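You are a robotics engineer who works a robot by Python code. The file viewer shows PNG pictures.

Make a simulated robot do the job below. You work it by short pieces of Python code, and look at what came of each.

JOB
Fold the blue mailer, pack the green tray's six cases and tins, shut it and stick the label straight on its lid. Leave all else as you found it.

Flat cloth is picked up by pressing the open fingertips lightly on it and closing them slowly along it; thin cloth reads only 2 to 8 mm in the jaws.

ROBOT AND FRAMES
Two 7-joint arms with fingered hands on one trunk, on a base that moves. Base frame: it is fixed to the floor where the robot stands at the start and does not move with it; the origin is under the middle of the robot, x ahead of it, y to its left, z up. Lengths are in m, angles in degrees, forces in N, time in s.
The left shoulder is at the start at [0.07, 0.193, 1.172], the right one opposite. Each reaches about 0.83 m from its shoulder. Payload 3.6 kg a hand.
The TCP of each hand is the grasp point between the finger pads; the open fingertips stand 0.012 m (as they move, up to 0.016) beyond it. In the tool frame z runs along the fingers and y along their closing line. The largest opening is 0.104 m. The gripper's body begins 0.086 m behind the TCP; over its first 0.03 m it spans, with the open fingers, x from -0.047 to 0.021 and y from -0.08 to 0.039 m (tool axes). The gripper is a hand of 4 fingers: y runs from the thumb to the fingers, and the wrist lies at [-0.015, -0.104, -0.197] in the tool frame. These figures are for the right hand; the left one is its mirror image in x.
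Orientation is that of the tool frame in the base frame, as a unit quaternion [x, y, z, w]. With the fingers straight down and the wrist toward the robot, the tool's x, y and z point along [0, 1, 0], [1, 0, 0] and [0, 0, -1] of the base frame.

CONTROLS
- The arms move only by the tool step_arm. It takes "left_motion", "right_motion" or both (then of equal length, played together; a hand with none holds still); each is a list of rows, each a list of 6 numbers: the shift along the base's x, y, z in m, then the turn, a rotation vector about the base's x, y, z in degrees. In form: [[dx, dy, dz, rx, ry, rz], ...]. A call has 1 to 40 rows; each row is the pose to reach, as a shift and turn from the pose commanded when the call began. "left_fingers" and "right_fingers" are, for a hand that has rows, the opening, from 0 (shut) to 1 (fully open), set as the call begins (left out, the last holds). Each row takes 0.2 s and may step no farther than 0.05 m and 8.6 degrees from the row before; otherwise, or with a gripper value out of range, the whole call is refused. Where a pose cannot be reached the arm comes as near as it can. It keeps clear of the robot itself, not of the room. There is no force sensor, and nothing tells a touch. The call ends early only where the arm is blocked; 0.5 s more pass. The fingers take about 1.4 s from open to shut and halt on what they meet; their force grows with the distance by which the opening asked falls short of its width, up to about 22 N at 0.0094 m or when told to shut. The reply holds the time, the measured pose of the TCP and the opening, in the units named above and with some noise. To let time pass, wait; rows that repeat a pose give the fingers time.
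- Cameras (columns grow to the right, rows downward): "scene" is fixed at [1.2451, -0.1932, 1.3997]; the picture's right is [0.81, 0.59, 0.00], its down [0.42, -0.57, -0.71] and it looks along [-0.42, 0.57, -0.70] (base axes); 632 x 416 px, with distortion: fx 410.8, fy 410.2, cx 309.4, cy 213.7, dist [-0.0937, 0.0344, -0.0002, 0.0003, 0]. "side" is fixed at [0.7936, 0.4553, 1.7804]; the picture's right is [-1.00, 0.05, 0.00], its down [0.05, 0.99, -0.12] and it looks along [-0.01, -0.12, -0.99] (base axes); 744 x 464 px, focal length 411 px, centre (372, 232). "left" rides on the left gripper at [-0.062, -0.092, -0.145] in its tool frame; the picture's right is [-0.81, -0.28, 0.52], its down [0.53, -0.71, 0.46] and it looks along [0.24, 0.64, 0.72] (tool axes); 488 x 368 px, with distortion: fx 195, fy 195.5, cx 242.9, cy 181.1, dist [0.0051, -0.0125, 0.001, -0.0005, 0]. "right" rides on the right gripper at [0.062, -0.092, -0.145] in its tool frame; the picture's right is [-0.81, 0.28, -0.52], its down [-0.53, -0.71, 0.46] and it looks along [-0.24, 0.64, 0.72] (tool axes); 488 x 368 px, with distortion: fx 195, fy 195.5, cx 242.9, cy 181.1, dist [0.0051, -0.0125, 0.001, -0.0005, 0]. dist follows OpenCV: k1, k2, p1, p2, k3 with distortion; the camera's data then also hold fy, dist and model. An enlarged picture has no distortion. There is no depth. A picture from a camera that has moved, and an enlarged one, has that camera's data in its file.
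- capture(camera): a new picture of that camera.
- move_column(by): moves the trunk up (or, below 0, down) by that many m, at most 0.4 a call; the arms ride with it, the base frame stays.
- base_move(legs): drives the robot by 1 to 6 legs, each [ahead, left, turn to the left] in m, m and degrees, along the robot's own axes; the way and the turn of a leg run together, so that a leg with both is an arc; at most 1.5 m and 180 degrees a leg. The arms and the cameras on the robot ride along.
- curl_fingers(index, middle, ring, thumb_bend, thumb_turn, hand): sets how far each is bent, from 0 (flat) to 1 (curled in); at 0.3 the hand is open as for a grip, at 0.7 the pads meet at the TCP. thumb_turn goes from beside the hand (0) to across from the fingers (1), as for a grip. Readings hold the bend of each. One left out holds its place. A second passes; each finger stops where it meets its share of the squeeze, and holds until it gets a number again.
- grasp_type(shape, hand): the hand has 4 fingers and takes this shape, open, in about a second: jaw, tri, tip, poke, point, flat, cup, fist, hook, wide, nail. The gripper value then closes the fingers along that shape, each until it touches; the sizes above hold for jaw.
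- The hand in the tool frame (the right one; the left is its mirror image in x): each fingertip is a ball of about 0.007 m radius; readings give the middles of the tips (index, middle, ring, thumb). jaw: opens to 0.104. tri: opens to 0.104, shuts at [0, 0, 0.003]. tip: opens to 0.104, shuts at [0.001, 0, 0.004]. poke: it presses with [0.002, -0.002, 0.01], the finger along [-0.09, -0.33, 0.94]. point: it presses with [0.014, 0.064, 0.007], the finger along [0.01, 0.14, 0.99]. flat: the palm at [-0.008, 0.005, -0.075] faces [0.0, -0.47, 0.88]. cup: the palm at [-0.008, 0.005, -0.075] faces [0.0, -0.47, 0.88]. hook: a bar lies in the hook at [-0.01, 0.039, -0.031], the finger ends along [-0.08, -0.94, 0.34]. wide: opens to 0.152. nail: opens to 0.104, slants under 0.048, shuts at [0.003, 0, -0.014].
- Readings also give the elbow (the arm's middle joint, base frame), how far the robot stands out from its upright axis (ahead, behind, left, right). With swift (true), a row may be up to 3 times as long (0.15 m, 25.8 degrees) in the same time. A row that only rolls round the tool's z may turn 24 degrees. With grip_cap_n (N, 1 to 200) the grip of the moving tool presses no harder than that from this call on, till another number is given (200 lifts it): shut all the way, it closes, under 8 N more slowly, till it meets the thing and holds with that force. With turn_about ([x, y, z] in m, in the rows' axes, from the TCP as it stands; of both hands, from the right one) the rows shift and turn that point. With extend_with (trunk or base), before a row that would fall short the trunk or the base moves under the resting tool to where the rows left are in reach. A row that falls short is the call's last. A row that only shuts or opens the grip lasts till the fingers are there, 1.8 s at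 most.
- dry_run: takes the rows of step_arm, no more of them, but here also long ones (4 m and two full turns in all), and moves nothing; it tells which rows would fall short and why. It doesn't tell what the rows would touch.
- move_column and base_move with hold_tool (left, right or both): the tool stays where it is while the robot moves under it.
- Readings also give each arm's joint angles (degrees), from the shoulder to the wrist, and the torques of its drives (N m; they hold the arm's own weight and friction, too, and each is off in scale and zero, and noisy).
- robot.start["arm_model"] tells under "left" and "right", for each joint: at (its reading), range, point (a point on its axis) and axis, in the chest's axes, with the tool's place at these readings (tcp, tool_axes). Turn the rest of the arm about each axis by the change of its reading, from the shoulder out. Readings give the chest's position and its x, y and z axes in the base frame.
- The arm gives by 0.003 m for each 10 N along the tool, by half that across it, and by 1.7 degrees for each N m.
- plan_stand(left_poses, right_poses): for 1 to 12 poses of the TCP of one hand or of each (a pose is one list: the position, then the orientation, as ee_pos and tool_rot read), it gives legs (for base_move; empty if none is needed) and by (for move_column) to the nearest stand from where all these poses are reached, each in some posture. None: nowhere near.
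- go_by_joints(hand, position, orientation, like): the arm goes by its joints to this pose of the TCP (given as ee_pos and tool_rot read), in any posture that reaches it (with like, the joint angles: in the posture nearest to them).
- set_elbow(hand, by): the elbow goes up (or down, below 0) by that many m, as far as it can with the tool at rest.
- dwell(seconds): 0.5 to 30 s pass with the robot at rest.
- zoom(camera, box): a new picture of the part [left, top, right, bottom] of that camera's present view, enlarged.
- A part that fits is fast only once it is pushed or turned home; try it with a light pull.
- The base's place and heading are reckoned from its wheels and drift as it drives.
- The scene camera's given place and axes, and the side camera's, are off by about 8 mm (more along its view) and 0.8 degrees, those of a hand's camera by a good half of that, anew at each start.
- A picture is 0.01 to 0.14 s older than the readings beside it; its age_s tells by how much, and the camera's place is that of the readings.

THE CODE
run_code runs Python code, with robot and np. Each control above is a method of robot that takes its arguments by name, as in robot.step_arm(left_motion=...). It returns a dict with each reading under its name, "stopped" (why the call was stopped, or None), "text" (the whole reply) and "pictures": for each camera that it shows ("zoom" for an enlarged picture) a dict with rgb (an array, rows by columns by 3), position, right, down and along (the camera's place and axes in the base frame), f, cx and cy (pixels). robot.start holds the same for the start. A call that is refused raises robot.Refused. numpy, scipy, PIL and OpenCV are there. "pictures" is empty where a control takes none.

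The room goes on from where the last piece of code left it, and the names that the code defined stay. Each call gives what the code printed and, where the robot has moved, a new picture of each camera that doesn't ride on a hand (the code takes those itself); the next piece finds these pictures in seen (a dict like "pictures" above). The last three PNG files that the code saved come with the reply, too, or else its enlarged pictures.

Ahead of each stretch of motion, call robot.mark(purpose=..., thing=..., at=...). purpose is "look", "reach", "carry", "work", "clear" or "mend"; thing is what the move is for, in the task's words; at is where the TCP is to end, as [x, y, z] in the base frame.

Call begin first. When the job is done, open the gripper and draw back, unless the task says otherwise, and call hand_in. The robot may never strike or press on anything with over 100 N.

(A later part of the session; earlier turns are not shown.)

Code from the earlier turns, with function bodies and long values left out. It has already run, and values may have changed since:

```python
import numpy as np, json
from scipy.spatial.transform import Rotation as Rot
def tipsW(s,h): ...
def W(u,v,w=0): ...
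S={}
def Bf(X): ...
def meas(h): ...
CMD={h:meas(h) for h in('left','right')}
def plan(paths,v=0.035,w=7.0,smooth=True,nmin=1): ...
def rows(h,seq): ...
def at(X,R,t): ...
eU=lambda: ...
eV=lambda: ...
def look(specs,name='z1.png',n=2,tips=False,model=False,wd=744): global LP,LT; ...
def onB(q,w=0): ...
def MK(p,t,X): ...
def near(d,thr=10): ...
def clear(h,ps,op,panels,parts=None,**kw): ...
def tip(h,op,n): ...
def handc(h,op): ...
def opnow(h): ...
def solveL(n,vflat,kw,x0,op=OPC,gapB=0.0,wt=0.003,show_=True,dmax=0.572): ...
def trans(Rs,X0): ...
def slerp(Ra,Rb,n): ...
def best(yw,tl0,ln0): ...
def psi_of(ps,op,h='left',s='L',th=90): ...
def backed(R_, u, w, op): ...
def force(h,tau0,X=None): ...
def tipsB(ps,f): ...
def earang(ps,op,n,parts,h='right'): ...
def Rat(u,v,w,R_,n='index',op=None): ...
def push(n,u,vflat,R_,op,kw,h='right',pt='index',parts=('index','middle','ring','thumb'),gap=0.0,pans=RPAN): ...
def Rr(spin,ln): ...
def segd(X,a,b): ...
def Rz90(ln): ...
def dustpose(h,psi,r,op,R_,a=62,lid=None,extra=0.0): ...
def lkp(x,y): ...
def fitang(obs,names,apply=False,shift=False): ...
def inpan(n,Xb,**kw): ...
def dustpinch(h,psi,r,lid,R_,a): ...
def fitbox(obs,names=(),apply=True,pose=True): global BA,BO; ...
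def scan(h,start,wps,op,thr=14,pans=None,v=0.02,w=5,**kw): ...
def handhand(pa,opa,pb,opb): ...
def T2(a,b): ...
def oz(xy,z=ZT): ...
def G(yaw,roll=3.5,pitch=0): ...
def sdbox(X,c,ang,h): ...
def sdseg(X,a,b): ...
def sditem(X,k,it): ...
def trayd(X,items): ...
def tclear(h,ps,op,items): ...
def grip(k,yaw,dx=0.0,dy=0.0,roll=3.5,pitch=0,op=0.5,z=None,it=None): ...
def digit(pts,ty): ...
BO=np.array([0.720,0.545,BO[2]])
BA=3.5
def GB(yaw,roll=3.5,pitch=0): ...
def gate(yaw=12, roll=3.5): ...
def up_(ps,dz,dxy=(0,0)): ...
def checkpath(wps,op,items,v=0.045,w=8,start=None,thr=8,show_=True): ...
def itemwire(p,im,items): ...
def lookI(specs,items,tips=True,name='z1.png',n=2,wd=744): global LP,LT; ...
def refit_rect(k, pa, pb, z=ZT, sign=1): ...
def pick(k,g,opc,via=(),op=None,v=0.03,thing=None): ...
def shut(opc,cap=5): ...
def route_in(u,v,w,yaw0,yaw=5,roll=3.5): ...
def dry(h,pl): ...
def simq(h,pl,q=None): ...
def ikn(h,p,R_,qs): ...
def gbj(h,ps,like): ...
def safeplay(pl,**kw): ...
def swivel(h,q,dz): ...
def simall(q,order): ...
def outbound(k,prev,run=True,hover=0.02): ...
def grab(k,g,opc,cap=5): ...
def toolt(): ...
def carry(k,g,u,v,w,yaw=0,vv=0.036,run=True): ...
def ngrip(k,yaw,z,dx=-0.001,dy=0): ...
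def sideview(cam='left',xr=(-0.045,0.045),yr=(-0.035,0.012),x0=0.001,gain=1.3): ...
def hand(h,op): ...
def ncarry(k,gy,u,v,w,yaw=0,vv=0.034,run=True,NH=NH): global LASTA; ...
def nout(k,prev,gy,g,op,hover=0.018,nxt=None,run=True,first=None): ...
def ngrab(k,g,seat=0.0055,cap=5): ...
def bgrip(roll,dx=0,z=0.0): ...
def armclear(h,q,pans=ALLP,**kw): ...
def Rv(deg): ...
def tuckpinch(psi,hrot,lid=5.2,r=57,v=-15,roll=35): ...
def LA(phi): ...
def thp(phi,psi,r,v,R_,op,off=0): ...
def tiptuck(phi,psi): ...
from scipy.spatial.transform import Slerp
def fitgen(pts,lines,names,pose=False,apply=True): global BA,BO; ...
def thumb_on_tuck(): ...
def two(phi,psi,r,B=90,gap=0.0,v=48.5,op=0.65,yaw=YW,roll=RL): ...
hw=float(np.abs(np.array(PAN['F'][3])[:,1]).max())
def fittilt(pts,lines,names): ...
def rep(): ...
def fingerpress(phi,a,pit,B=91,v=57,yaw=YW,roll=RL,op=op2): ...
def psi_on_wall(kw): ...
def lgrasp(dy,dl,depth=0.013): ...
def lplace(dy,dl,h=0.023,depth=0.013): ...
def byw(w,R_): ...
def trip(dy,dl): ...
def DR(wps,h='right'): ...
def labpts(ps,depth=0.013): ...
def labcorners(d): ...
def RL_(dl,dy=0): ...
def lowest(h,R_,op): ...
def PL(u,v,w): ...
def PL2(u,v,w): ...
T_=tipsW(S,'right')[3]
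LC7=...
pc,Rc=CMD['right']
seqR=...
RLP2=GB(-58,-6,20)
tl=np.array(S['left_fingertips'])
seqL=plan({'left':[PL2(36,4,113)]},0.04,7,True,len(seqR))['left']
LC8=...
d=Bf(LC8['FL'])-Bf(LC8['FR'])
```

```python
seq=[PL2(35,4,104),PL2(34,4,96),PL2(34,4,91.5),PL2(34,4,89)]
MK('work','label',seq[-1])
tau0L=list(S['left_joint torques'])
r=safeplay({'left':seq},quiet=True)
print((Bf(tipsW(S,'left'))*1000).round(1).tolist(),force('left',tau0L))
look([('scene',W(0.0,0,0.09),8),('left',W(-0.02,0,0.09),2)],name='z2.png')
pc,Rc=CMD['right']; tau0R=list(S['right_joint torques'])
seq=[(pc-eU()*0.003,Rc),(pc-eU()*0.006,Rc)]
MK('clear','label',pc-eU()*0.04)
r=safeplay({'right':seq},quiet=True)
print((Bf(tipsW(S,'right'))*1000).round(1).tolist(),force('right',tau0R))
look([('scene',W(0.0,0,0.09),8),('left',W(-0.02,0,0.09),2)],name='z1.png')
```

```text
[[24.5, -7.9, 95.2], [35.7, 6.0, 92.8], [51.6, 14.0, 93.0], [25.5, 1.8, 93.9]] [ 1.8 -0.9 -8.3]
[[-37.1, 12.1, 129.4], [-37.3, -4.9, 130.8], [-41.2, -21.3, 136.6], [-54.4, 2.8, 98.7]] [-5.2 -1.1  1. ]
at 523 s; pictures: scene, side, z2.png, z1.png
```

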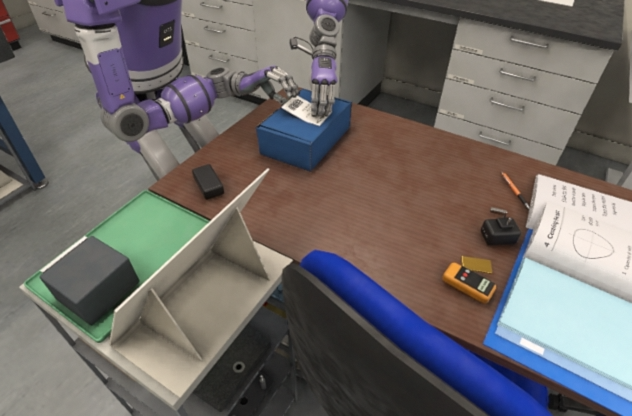

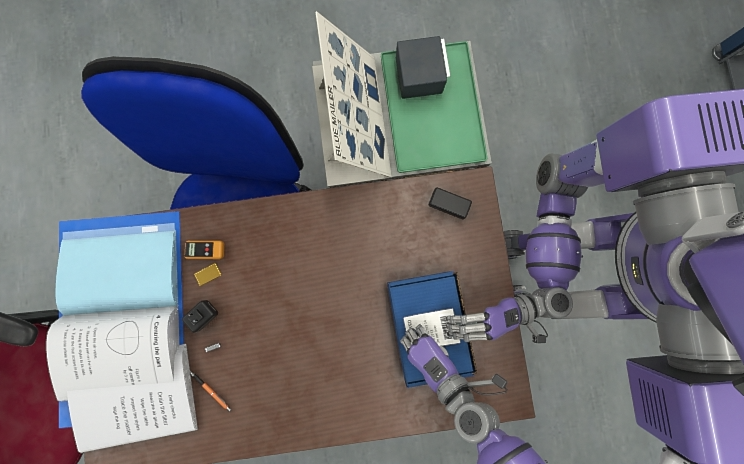

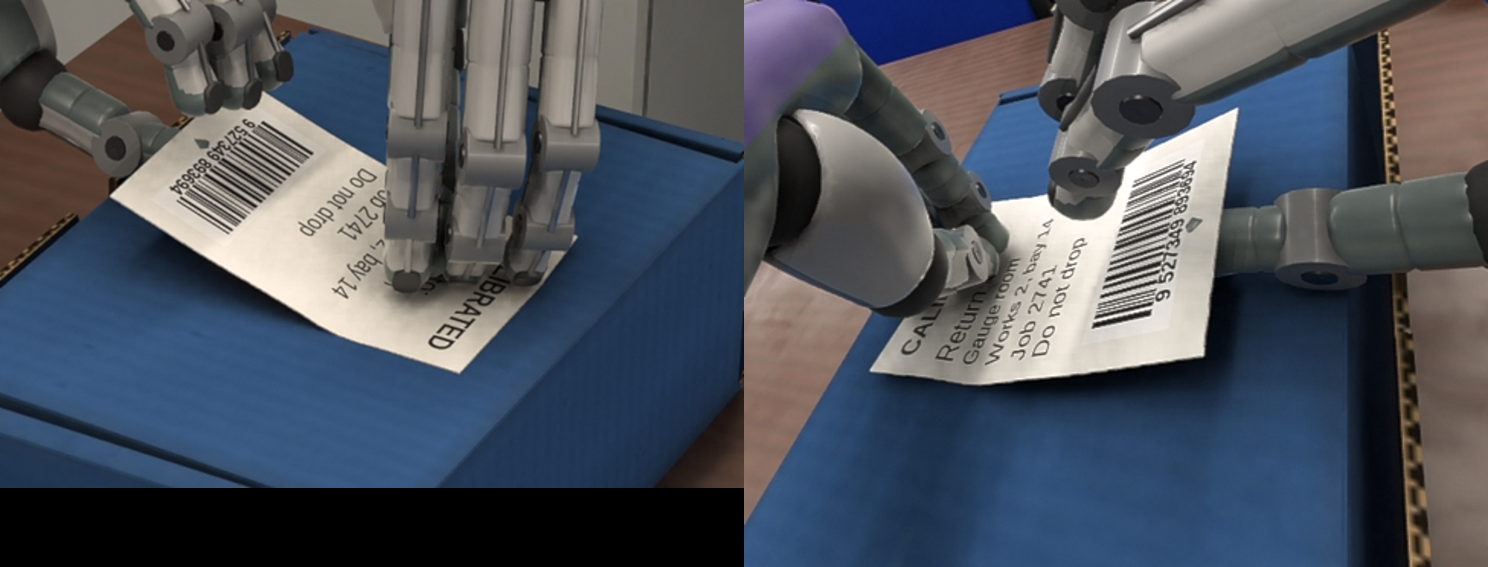

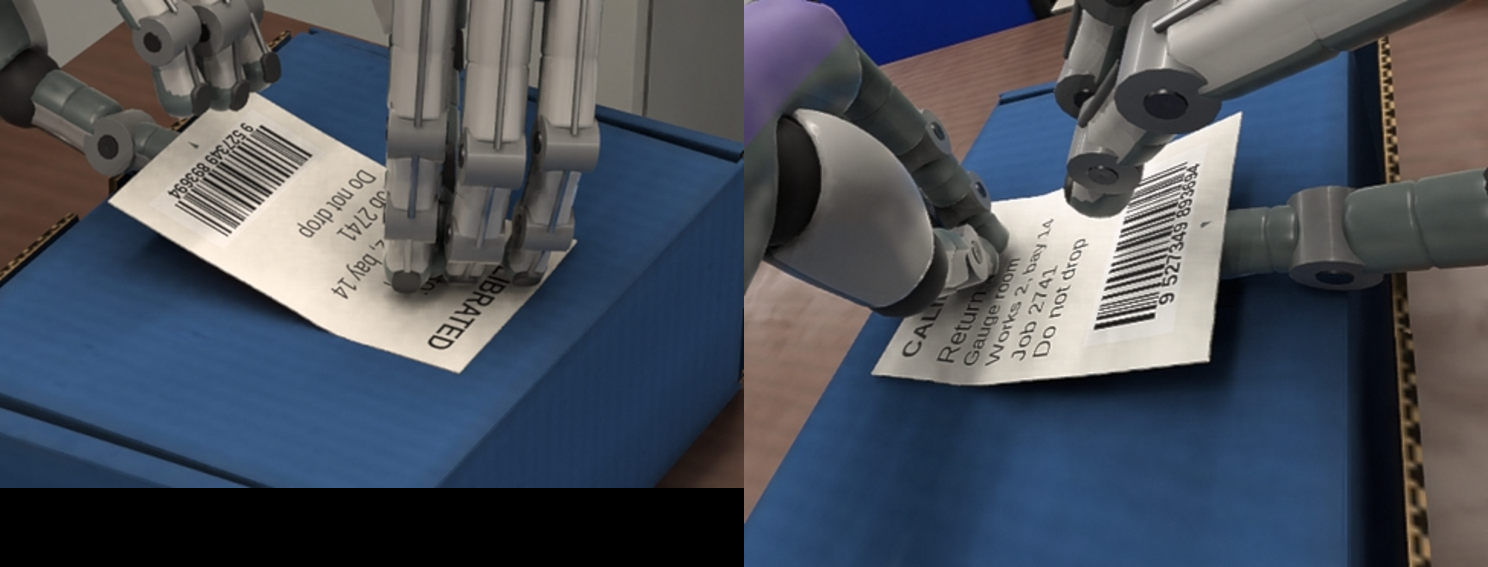

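```python
pc,Rc=CMD['right']; lc,Rl=CMD['left']
RW=GB(20,1,0); tr=np.array([[0.0059,0.018,0.0046],[-0.0111,0.017,0.0047],[-0.0281,0.0183,-0.0005],[0.0001,-0.019,0.0016]])
print('heights',((tr@RW.T)[:,2]*1000).round(1))
RT0=tr[:2].mean(0)
def lidw(u): return 81.45+(74-u)*np.tan(np.radians(1.8))
def PR(u,v,dh): return at(W(u/1000,v/1000,(lidw(u)+8.2+dh)/1000),RW,RT0)
sl=Slerp([0,1],Rot.from_matrix([Rc,RW]))
a_=[(pc-eU()*0.006,Rc),(pc-eU()*0.014,Rc),(pc-eU()*0.021+[0,0,0.004],Rc)]
sv=dict(CMD); CMD['right']=a_[-1]
b_=plan({'right':[(W(-0.072,0.002,0.135),sl(0.22).as_matrix()),(W(-0.030,-0.006,0.137),sl(0.6).as_matrix()),PR(47,1,14)]},0.03,7,True,1)['right']; CMD.update(sv)
seqR=a_+b_; n=len(seqR); print(n)
HL=(20,82)
def PLh(u,v,dh): return PL2(u,v,lidw(u)+10.8+dh)
seqL=[(lc,Rl)]*3+[PLh(34,5,8),PLh(32,20,18),PLh(27,50,20),PLh(22,74,15),PLh(*HL,7),PLh(*HL,1),PLh(*HL,-2.5),PLh(*HL,-4)]
seqL+= [seqL[-1]]*(n-len(seqL))
for a,b in zip(seqL,seqR): print((Bf(b[0])*1000).round(),near(clear('right',b,0.2,['lid','F','T']),15),(Bf(a[0])*1000).round(),'hh %.0f'%(1000*handhand(a,0,b,0.2)))
SP=[(48,1),(-53,1),(-54,12),(-53,25),(48,25),(49,1),(48,-23.5),(-54,-23.5)]
def stroke(pts,dh,step=14):
    out=[]
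    for (u0,v0),(u1,v1) in zip(pts[:-1],pts[1:]):
        k=max(1,int(round(np.hypot(u1-u0,v1-v0)/step)))
        out+=[PR(u0+(u1-u0)*t,v0+(v1-v0)*t,dh) for t in np.linspace(0,1,k+1)[1:]]
    return out
stk=stroke(SP,-2.8); print(len(stk),'hh %.0f'%(1000*min(handhand(seqL[-1],0,b,0.2) for b in stk)))
print(robot.dry_run(left_motion=rows('left',seqL+[seqL[-1]]*len(SP)),right_motion=rows('right',seqR+[PR(u,v,-2.8) for u,v in SP]))['text'][:300])
```

```text
heights [-4.5 -4.9  0.  -1.6]
13
[-56.   5. 118.] {'thumb/lid': 7.5, 'thumb/T': 8.8} [25.  3. 91.] hh 40
[-64.   5. 118.] {'thumb/lid': 7.3, 'thumb/T': 7.8} [25.  3. 91.] hh 48
[-71.   5. 122.] {'thumb/lid': 11.2, 'thumb/T': 11.3} [25.  3. 91.] hh 51
[-72.   4. 130.] {} [ 25.   4. 104.] hh 52
[-72.   2. 135.] {} [ 23.  19. 114.] hh 59
[-69.   1. 136.] {} [ 18.  49. 116.] hh 66
[-58.  -1. 136.] {} [ 13.  73. 111.] hh 63
[-44.  -4. 137.] {} [ 11.  81. 103.] hh 57
[-30.  -6. 137.] {} [11. 81. 97.] hh 51
[-17.  -7. 135.] {} [11. 81. 94.] hh 47
[ -2.  -6. 128.] {} [11. 81. 92.] hh 43
[ 13.  -5. 120.] {} [11. 81. 92.] hh 42
[ 30.  -3. 109.] {} [11. 81. 92.] hh 48
27 hh 8
every row is in reach
left fingertips at the last pose, as now bent (base frame): [[0.681, 0.652, 0.834], [0.69, 0.666, 0.832], [0.706, 0.676, 0.832], [0.682, 0.661, 0.834]]
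right fingertips at the last pose, as now bent (base frame): [[0.627, 0.558, 0.834], [0.634, 0.542, 0.834], [0.643, 0.527, 0.8
at 523 s; pictures: scene, side
```

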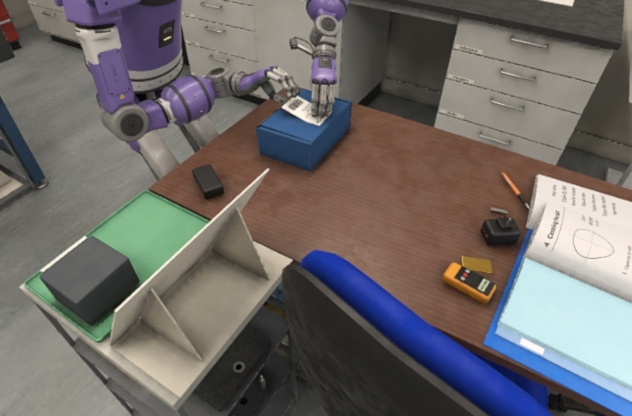

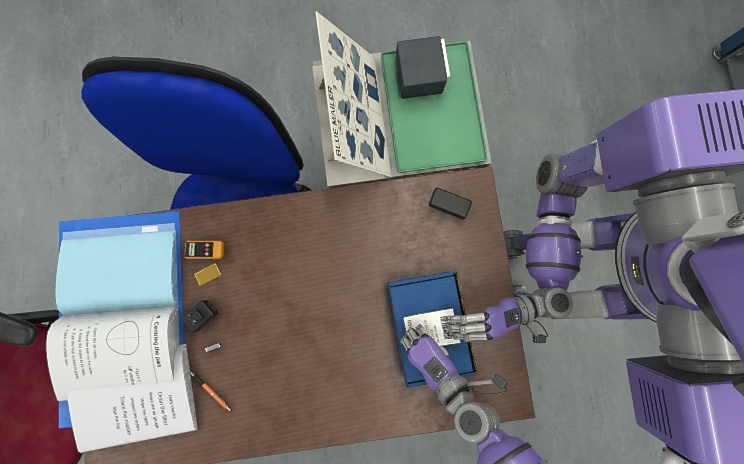

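```python
MK('clear','label',a_[-1])
r=safeplay({'right':a_},quiet=True)
look([('scene',W(0.0,0,0.09),8),('side',W(0.0,0,0.09),6.5),('left',W(-0.02,0,0.09),2)],name='z1.png')
```

```text
at 524 s; pictures: scene, side, z1.png
```

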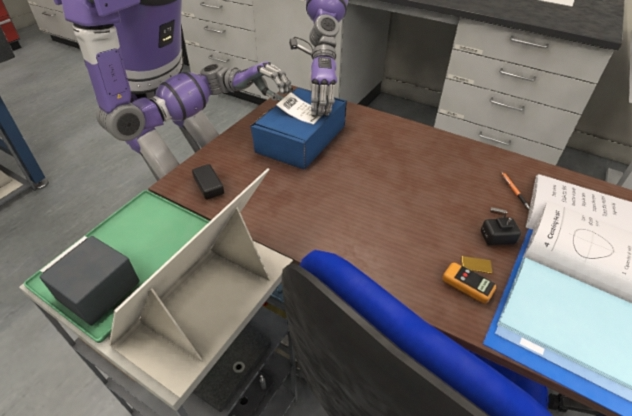

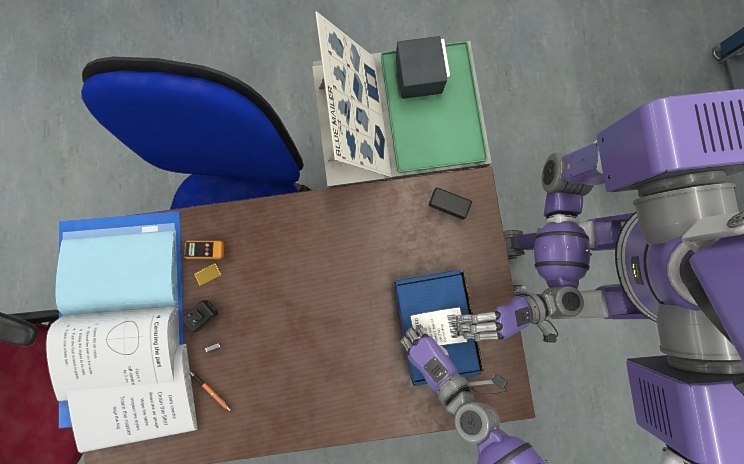

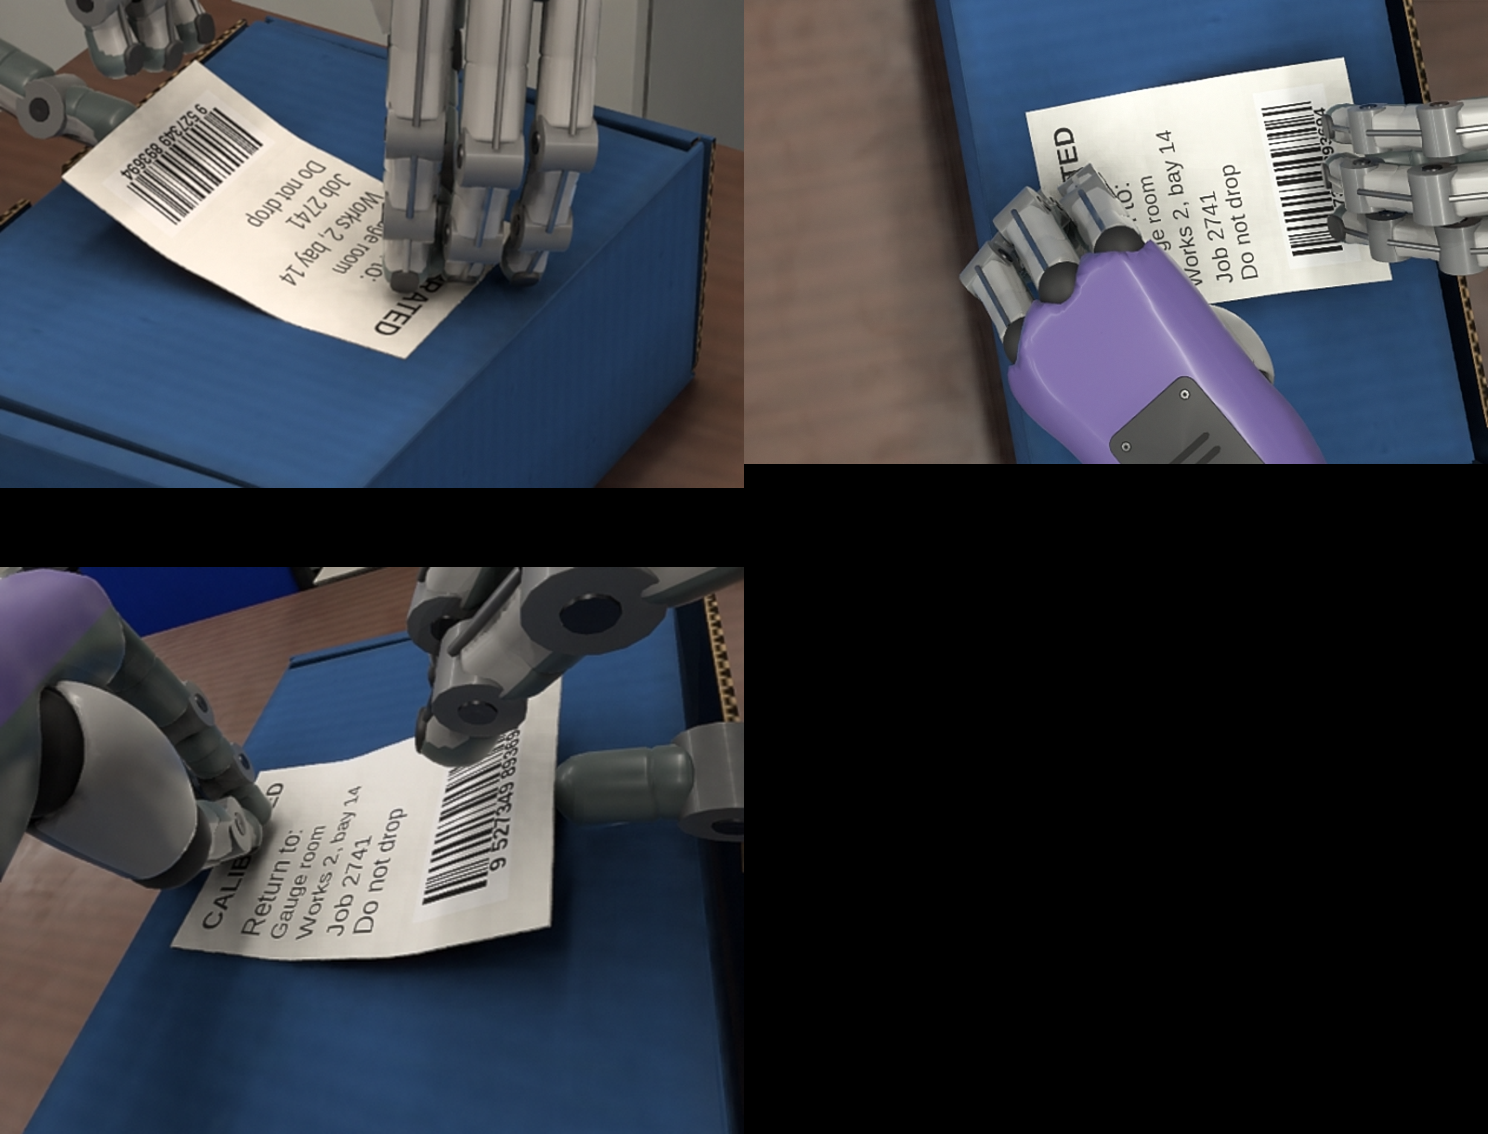

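```python
print(force('right',tau0R),force('left',tau0L),(Bf(meas('right')[0])*1000).round(1),(Bf(CMD['right'][0])*1000).round(1),S['right_fingertips'],S['right_bend'])
print((Bf(tipsW(S,'left'))*1000).round(1).tolist(),(Bf(meas('left')[0])*1000).round(1),(Bf(CMD['left'][0])*1000).round(1))
T_=tipsW(S,'right')[3]
look([('scene',T_+eU()*0.01,14),('side',T_,10),('left',T_+eU()*0.005,4),('right',T_+eU()*0.02,3)],tips=False,model=False)
```

```text
[-3.9 -0.8  0.4] [ 3.2 -2.  -8.7] [-71.3   6.3 120.7] [-71.5   5.4 121.8] [[0.0059, 0.018, 0.0046], [-0.0111, 0.017, 0.0047], [-0.0281, 0.0183, -0.0005], [-0.0008, -0.018, 0.0026]] [0.62, 0.62, 0.62, 0.62, 1.0]
[[24.0, -8.4, 94.4], [33.5, 6.7, 93.4], [51.0, 13.6, 92.2], [24.9, 1.3, 93.1]] [24.9  1.6 95. ] [25.1  2.8 91.5]
at 524 s; pictures: z1.png
```

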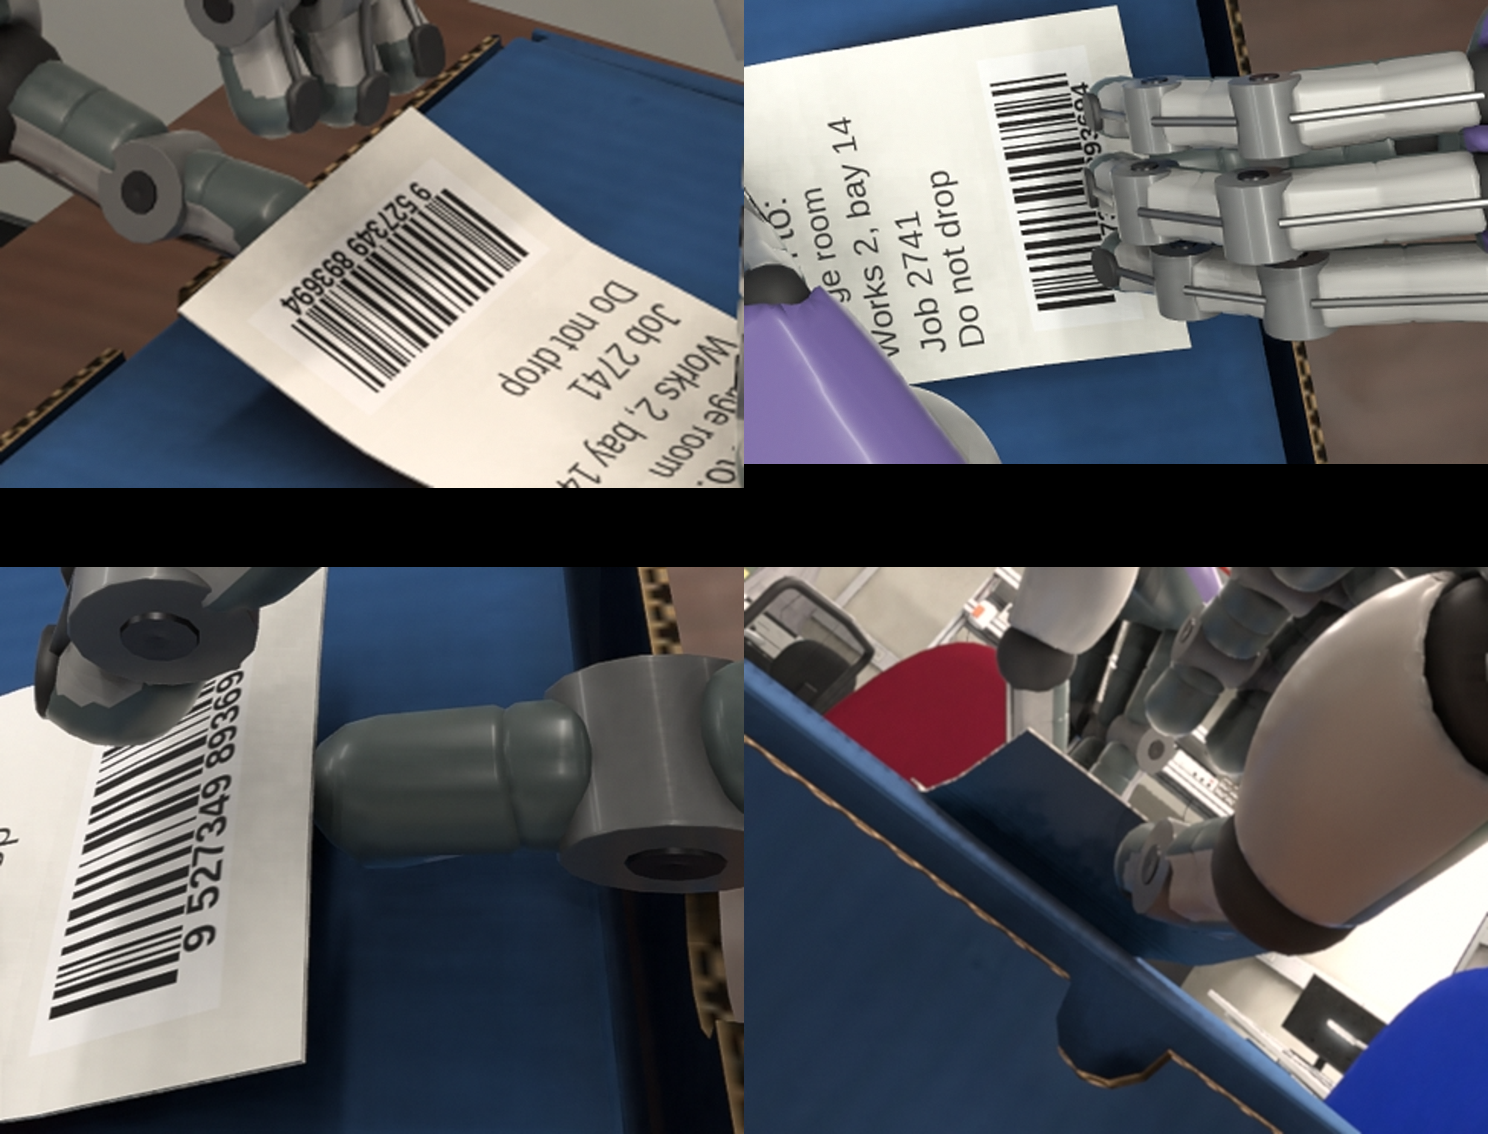

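```python
pc,Rc=CMD['right']; tau0R2=list(S['right_joint torques'])
seq=[(pc-eU()*0.003,Rc),(pc-eU()*0.006,Rc)]
MK('clear','label',seq[-1])
r=safeplay({'right':seq},quiet=True)
print(force('right',tau0R2),force('left',tau0L),(Bf(meas('right')[0])*1000).round(1))
look([('scene',W(0.0,0,0.09),8),('side',W(0.0,0,0.09),6.5),('left',T_+eU()*0.005,4),('right',T_+eU()*0.02,3)],name='z1.png')
```

```text
[ 0.1  0.3 -0.7] [ 2.7 -0.3 -7.4] [-77.8   6.  122.9]
at 525 s; pictures: scene, side, z1.png
```

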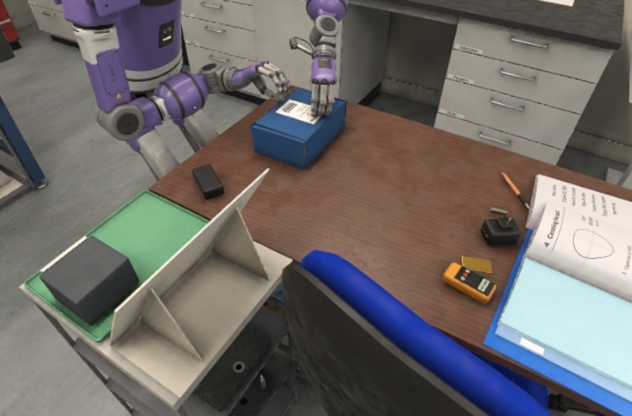

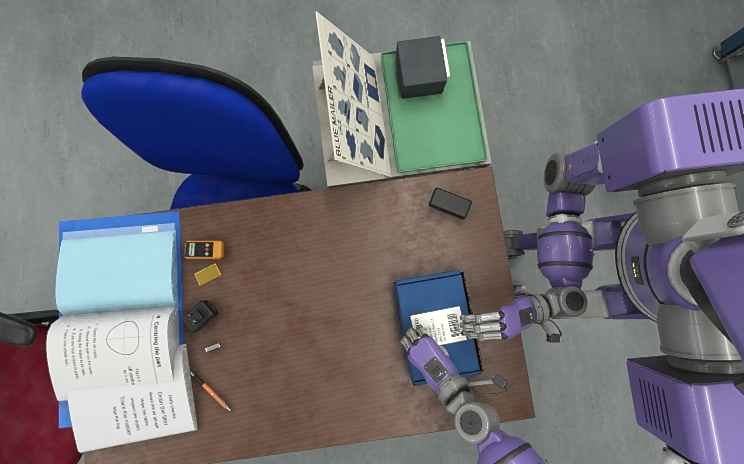

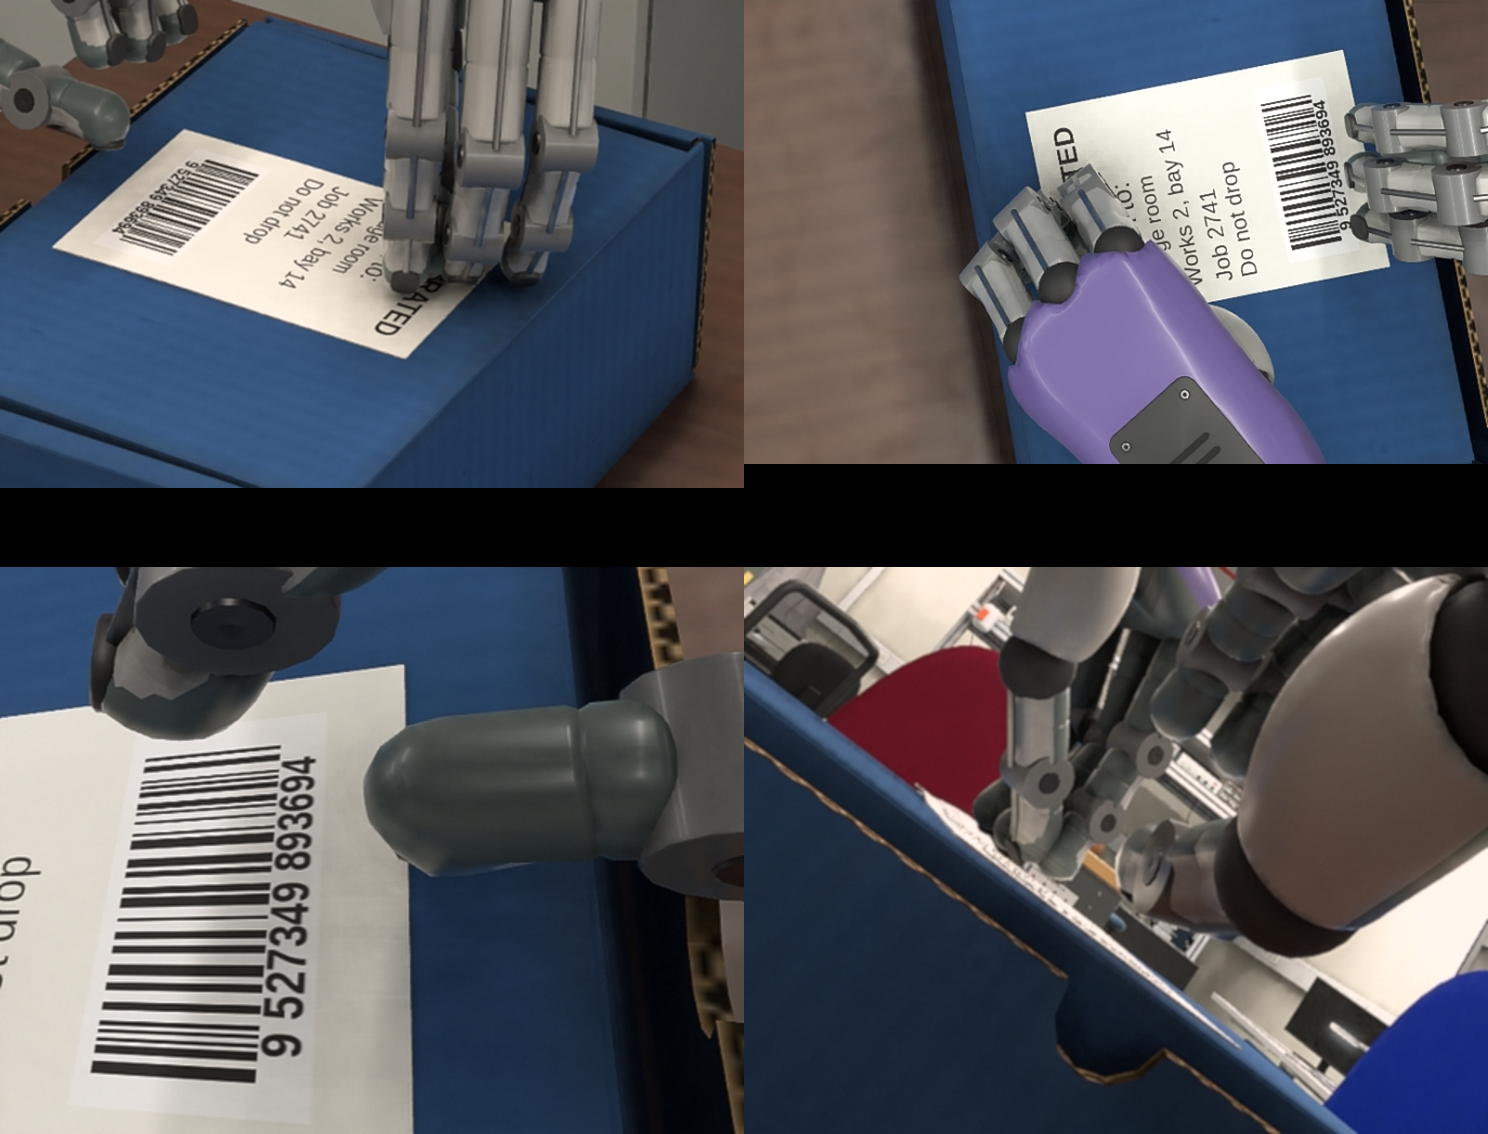

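```python
look([('side',W(-0.016,0,0.082),3.6),('scene',W(-0.016,0,0.07),4.2)],name='z2.png',wd=900)
```

```text
at 525 s; pictures: z2.png
```

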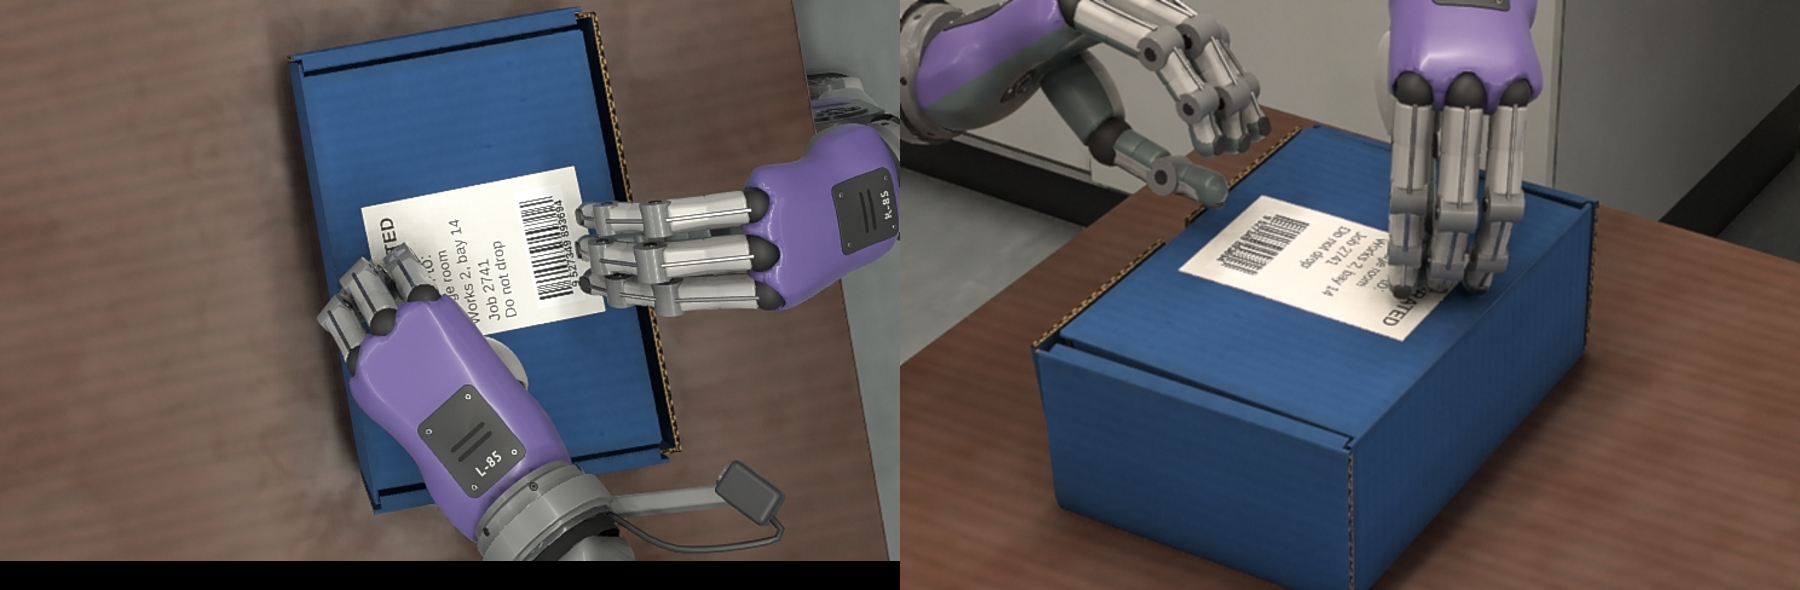

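```python
PTS=[(('lid',306.8,-106.8),(580,29)),(('lid',306.8,106.8),(661,441)),(('lid',159.5,-106.8),(305,77)),(('F',-157,-hw),(593,14)),(('F',-157,hw),(680,450)),(('lid',159.5,106.8),(379,496)),
(('lid',306.8,-106.8),(1060,334)),(('F',-157,-hw),(1033,348)),(('B',157.5,-hw),(1354,443)),(('B',157.5,hw),(1595,204))]
fitgen(PTS,[],['B','lid','F'],pose=True,apply=True); rep(); print(BO,BA)
a,b,c,d=onB((580,29),86),onB((661,441),86),onB((305,77),81.7),onB((379,496),81.7); print(a,b,c,d)
LC9=labcorners({'NL':[(605,311),(1261,195)],'NR':[(574,166),(1178,269)],'FR':[(361,208),(1403,341)]})
d=Bf(LC9['NL'])-Bf(LC9['NR']); print('near yaw',np.degrees(np.arctan2(-d[0],d[1])))
d=Bf(LC9['FR'])-Bf(LC9['NR']); print('right edge yaw',np.degrees(np.arctan2(d[1],d[0])),np.linalg.norm(d))
print((Bf(tipsW(S,'left'))*1000).round(1).tolist(),(Bf(tipsW(S,'right'))*1000).round(1).tolist())
```

```text
{'B': 91.6, 'lid': 86.6, 'F': 83.2, 'du': -16.3, 'dv': -0.9, 'dt': -0.3} res mm [-0.6, 1.4, -0.2, 0.5, -0.3, 1.7, -0.0, -0.3, 0.5, 0.9, -0.1, -2.9, 1.3, -0.1, 0.4, -0.4, -0.9, 2.0, -2.2, -0.1]
phi 1.8 (np.float64(-21.3), np.float64(4.0), np.float64(6.8)) hinge [73.9  0.  80.2] crease [-75.3   0.   84.8] tip [-77.6   0.   10.3] wall [-85.8   0.   79.1]
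[[-49.0, 14.0, 136.0], [-50.0, -2.0, 137.0], [-53.0, -19.0, 143.0], [-67.0, 4.0, 106.0]] [-61.   6. 122.] [-62.   7. 123.]
[0.6653 0.5771 0.7419] 7.065975535788073
[ -76.  -108.1   86. ] [-75.3 106.   86. ] [  71.3 -108.4   81.7] [ 72.4 109.2  81.7]
NL [0.6009 0.6061 0.8281] [0.4 0.4] tool [ 35.  -28.   15.8] box [-60.3  36.7  86.2]
NR [0.6116 0.5314 0.8281] [0.2 0.2] tool [-39.7 -37.3  21. ] box [-58.9 -38.8  86.2]
FR [0.7242 0.548  0.8241] [0.2 0.2] tool [-37.9  10.4 124.5] box [ 54.9 -36.2  82.2]
near yaw 1.090002800833317
right edge yaw 1.312774427753335 0.113919384249989
[[40.4, -7.3, 94.3], [49.8, 7.8, 93.3], [67.3, 14.8, 92.1], [41.3, 2.3, 93.0]] [[-49.5, 14.5, 135.9], [-49.6, -2.5, 137.4], [-53.5, -18.9, 143.3], [-66.7, 4.0, 105.8]]
at 525 s; pictures: none, as the robot has not moved
```

```python
pc,Rc=CMD['right']; lc,Rl=CMD['left']
RW=GB(18,2,0); RLP2=Rl; print('heights',((tr@RW.T)[:,2]*1000).round(1))
sl=Slerp([0,1],Rot.from_matrix([Rc,RW]))
seqR=plan({'right':[(W(-0.060,0.003,0.136),sl(0.22).as_matrix()),(W(-0.025,-0.005,0.135),sl(0.6).as_matrix()),PR(47,1,13)]},0.03,7,True,10)['right']; n=len(seqR)
HL=(22,89)
seqL=[PLh(50,5,8),PLh(47,22,18),PLh(38,55,20),PLh(27,80,15),PLh(*HL,7),PLh(*HL,1),PLh(*HL,-2.5),PLh(*HL,-4)]
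seqL+= [seqL[-1]]*(n-len(seqL))
seqR+= [PR(47,1,5),PR(47,1,0),PR(47,1,-2.8)]; seqL+=[seqL[-1]]*3
for a,b in zip(seqL,seqR): print((Bf(b[0])*1000).round(),near(clear('right',b,0.2,['lid','F','T']),12),(Bf(a[0])*1000).round(),'hh %.0f'%(1000*handhand(a,0,b,0.2)))
SP=[(47,1),(-52,-1),(-53,11),(-52,22.5),(47,24.5),(48,1),(47,-22),(-53,-24.5)]
stk=stroke(SP,-2.8); print(len(stk),'hh %.0f'%(1000*min(handhand(seqL[-1],0,b,0.2) for b in stk)))
t=robot.dry_run(left_motion=rows('left',seqL+[seqL[-1]]*len(stk))[:40],right_motion=rows('right',seqR+stk)[:40])['text']; print(t[:200])
```

```text
heights [-4.4 -5.1 -0.5 -1.6]
[-61.   5. 131.] {} [ 41.   4. 103.] hh 52
[-60.   3. 136.] {} [ 38.  21. 114.] hh 62
[-57.   2. 136.] {} [ 29.  54. 116.] hh 67
[-48.  -1. 136.] {} [ 18.  79. 111.] hh 62
[-37.  -3. 135.] {} [ 13.  88. 103.] hh 60
[-25.  -5. 135.] {} [13. 88. 97.] hh 56
[-13.  -6. 132.] {} [13. 88. 94.] hh 52
[ -0.  -5. 126.] {} [13. 88. 92.] hh 49
[ 14.  -4. 118.] {} [13. 88. 92.] hh 49
[ 30.  -2. 108.] {} [13. 88. 92.] hh 54
[ 30.  -2. 100.] {'index/lid': 7.2, 'middle/lid': 6.7, 'ring/lid': 10.3, 'thumb/lid': 6.3} [13. 88. 92.] hh 54
[30. -2. 95.] {'index/lid': 2.2, 'middle/lid': 1.7, 'ring/lid': 5.3, 'thumb/lid': 1.3} [13. 88. 92.] hh 54
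[30. -2. 92.] {'index/lid': -0.6, 'middle/lid': -1.1, 'ring/lid': 2.5, 'thumb/lid': -1.5} [13. 88. 92.] hh 53
27 hh 18
every row is in reach
left fingertips at the last pose, as now bent (base frame): [[0.667, 0.656, 0.834], [0.676, 0.67, 0.832], [0.691, 0.68, 0.832], [0.667, 0.665, 0.834]]
right fingertips at the las
at 525 s; pictures: scene, side
```

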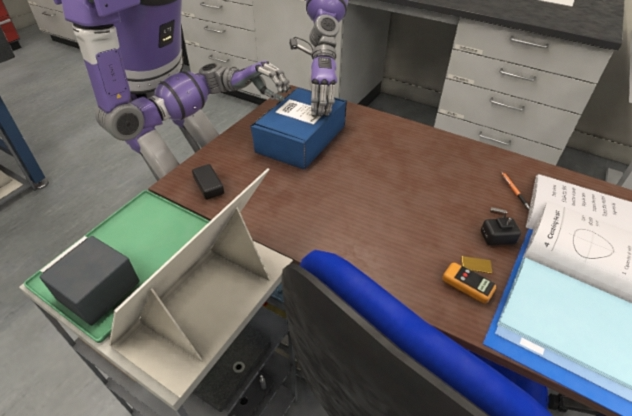

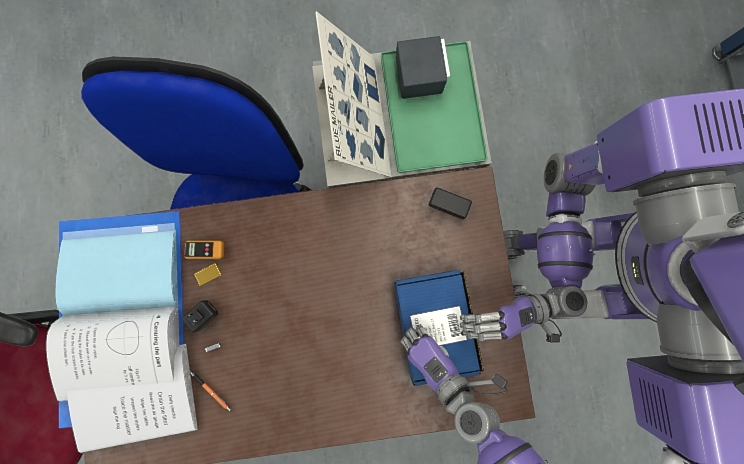

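```python
OPW=0.35
tr=np.array([tip('right',OPW,n_) for n_ in('index','middle','ring','thumb')]); RT0=tr[:2].mean(0)
RW=GB(18,1,-9); print('heights',((tr@RW.T)[:,2]*1000).round(1))
sl=Slerp([0,1],Rot.from_matrix([Rc,RW]))
seqR=plan({'right':[(W(-0.062,0.003,0.140),sl(0.2).as_matrix()),(W(-0.028,-0.005,0.138),sl(0.6).as_matrix()),PR(47,1,13)]},0.03,7.5,True,10)['right']; n=len(seqR)
seqL=[PLh(50,5,8),PLh(47,22,18),PLh(38,55,20),PLh(27,80,15),PLh(*HL,7),PLh(*HL,1),PLh(*HL,-2.5),PLh(*HL,-4)]
seqL+= [seqL[-1]]*(n-len(seqL))
seqR+= [PR(47,1,5),PR(47,1,0),PR(47,1,-2.8)]; seqL+=[seqL[-1]]*3
print([near(clear('right',b,OPW,['lid','F','T']),10) for b in seqR],'hh %.0f'%(1000*min(handhand(a,0,b,OPW) for a,b in zip(seqL,seqR))))
stk=stroke(SP,-2.8); print(len(stk),'hh %.0f'%(1000*min(handhand(seqL[-1],0,b,OPW) for b in stk)),min(clear('right',b,OPW,['lid','F','T'],['thumb'])[('thumb','lid')] for b in stk))
t=robot.dry_run(left_motion=rows('left',seqL+[seqL[-1]]*len(SP)),right_motion=rows('right',seqR+[PR(u,v,-2.8) for u,v in SP]))['text']; print(t[:60])
if 'every row' in t:
    MK('reach','label',seqR[-1])
    r=safeplay({'left':seqL,'right':seqR},rf=OPW,quiet=True)
    print((Bf(tipsW(S,'right'))*1000).round(1).tolist(),((Bf(meas('right')[0])-Bf(CMD['right'][0]))*1000).round(1),((Bf(meas('left')[0])-Bf(CMD['left'][0]))*1000).round(1),S['right_joint angles'])
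    look([('scene',W(0.0,0,0.09),8),('side',W(0.0,0,0.09),6),('left',W(0.0,0,0.085),2),('right',W(0.02,0,0.085),2.2)],name='z1.png')
```

```text
heights [-7.6 -7.9 -4.2  1.1]
[{}, {}, {}, {}, {}, {}, {}, {}, {}, {}, {'index/lid': 6.2, 'middle/lid': 6.0, 'ring/lid': 9.9}, {'index/lid': 1.2, 'middle/lid': 1.0, 'ring/lid': 4.9, 'thumb/lid': 7.9}, {'index/lid': -1.6, 'middle/lid': -1.8, 'ring/lid': 2.1, 'thumb/lid': 5.1}] hh 48
27 hh 16 5.100856936052713
every row is in reach
left fingertips at the last pose, as n
[[43.6, 8.6, 91.4], [48.6, -7.3, 91.0], [55.8, -23.1, 95.9], [-2.0, -13.5, 100.4]] [-0.4  0.   4. ] [-2.  -1.2  2.8] [55.9, -1.0, -47.1, 107.4, 7.8, -101.1, 29.8]
at 528 s; pictures: scene, side, z1.png
```

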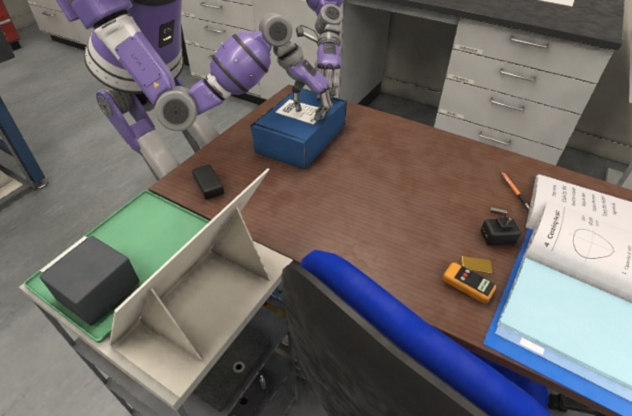

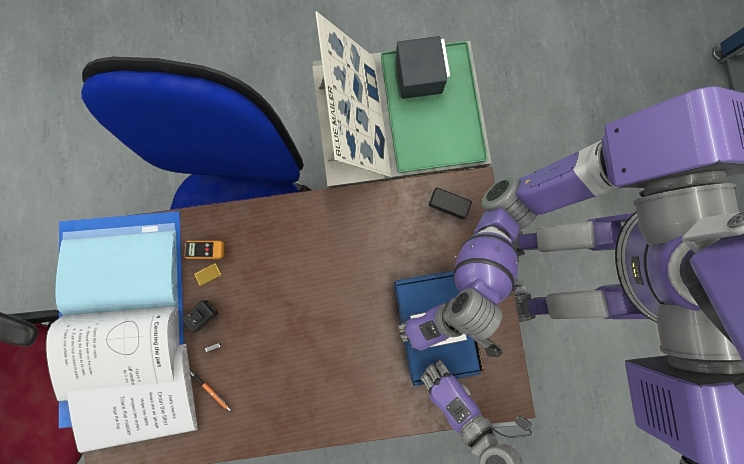

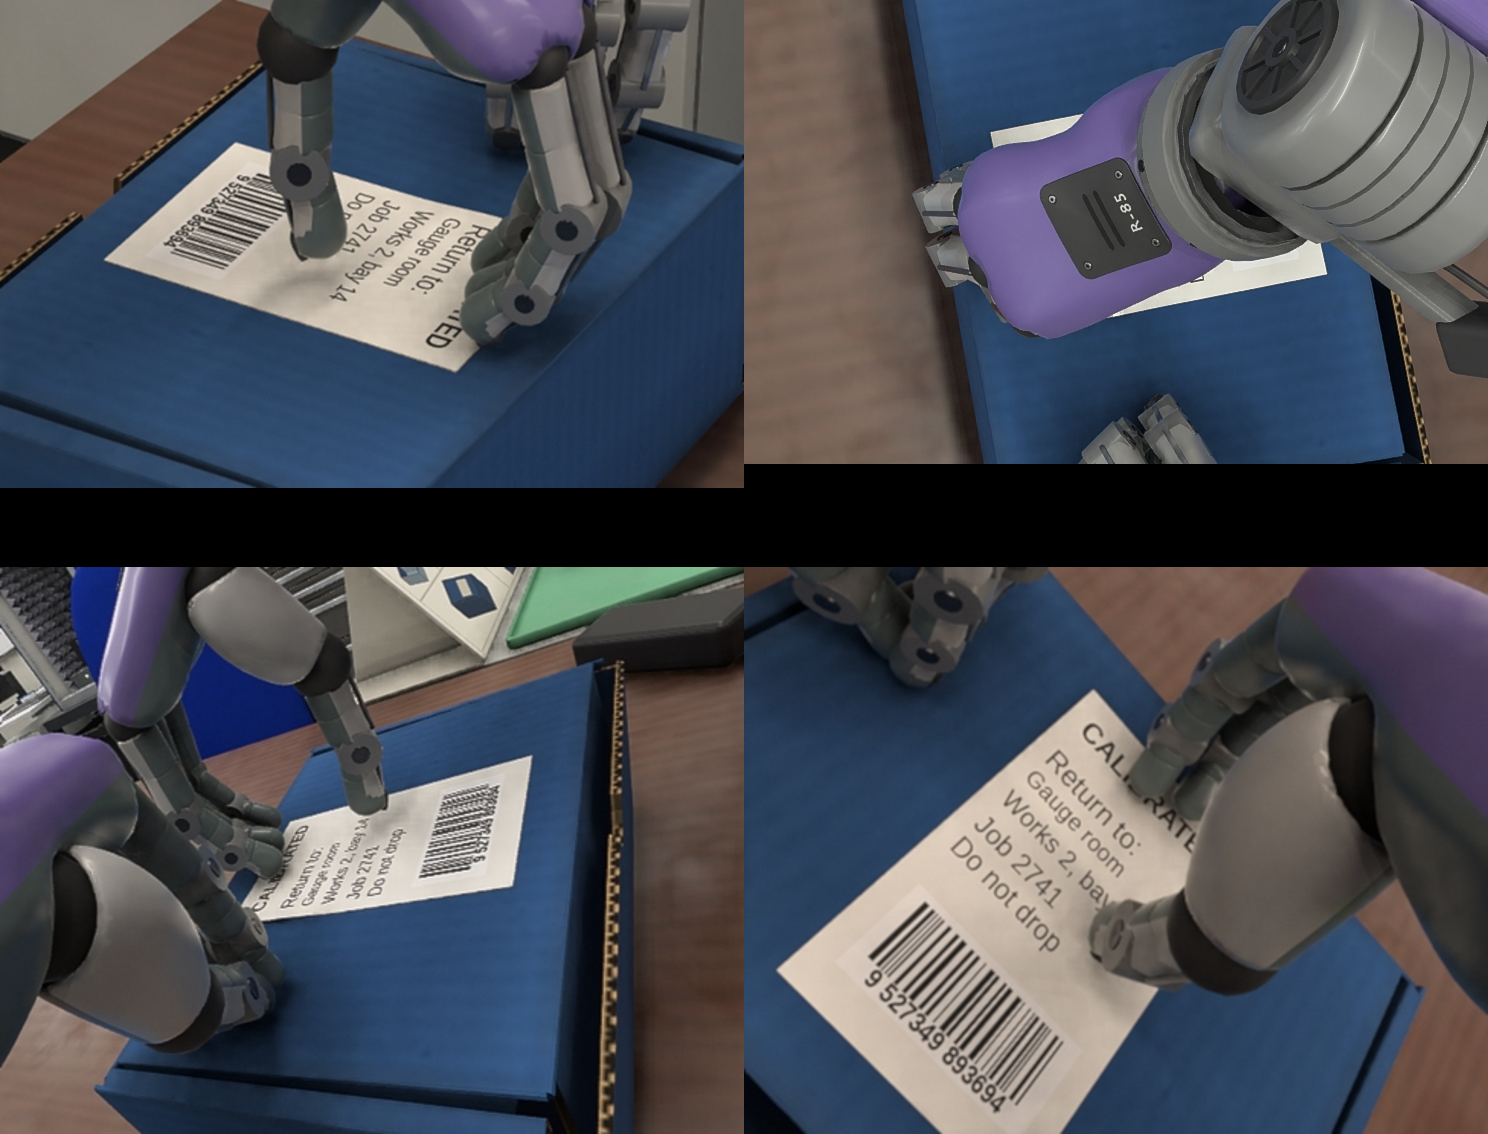

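```python
MK('work','label',PR(*SP[-1],-2.5))
r=safeplay({'right':[PR(42,1,-2.5),PR(36,0.8,-2.5)]},quiet=True)
print((Bf(tipsW(S,'right'))*1000).round(1).tolist(),((Bf(meas('right')[0])-Bf(CMD['right'][0]))*1000).round(1))
look([('scene',W(0.0,0,0.09),8),('side',W(0.0,0,0.09),6)],name='z1.png')
```

```text
[[38.2, 11.5, 91.5], [40.3, -6.8, 91.2], [47.4, -22.6, 96.1], [-10.4, -12.8, 100.1]] [2.3 0.8 3.3]
at 529 s; pictures: scene, side, z1.png
```

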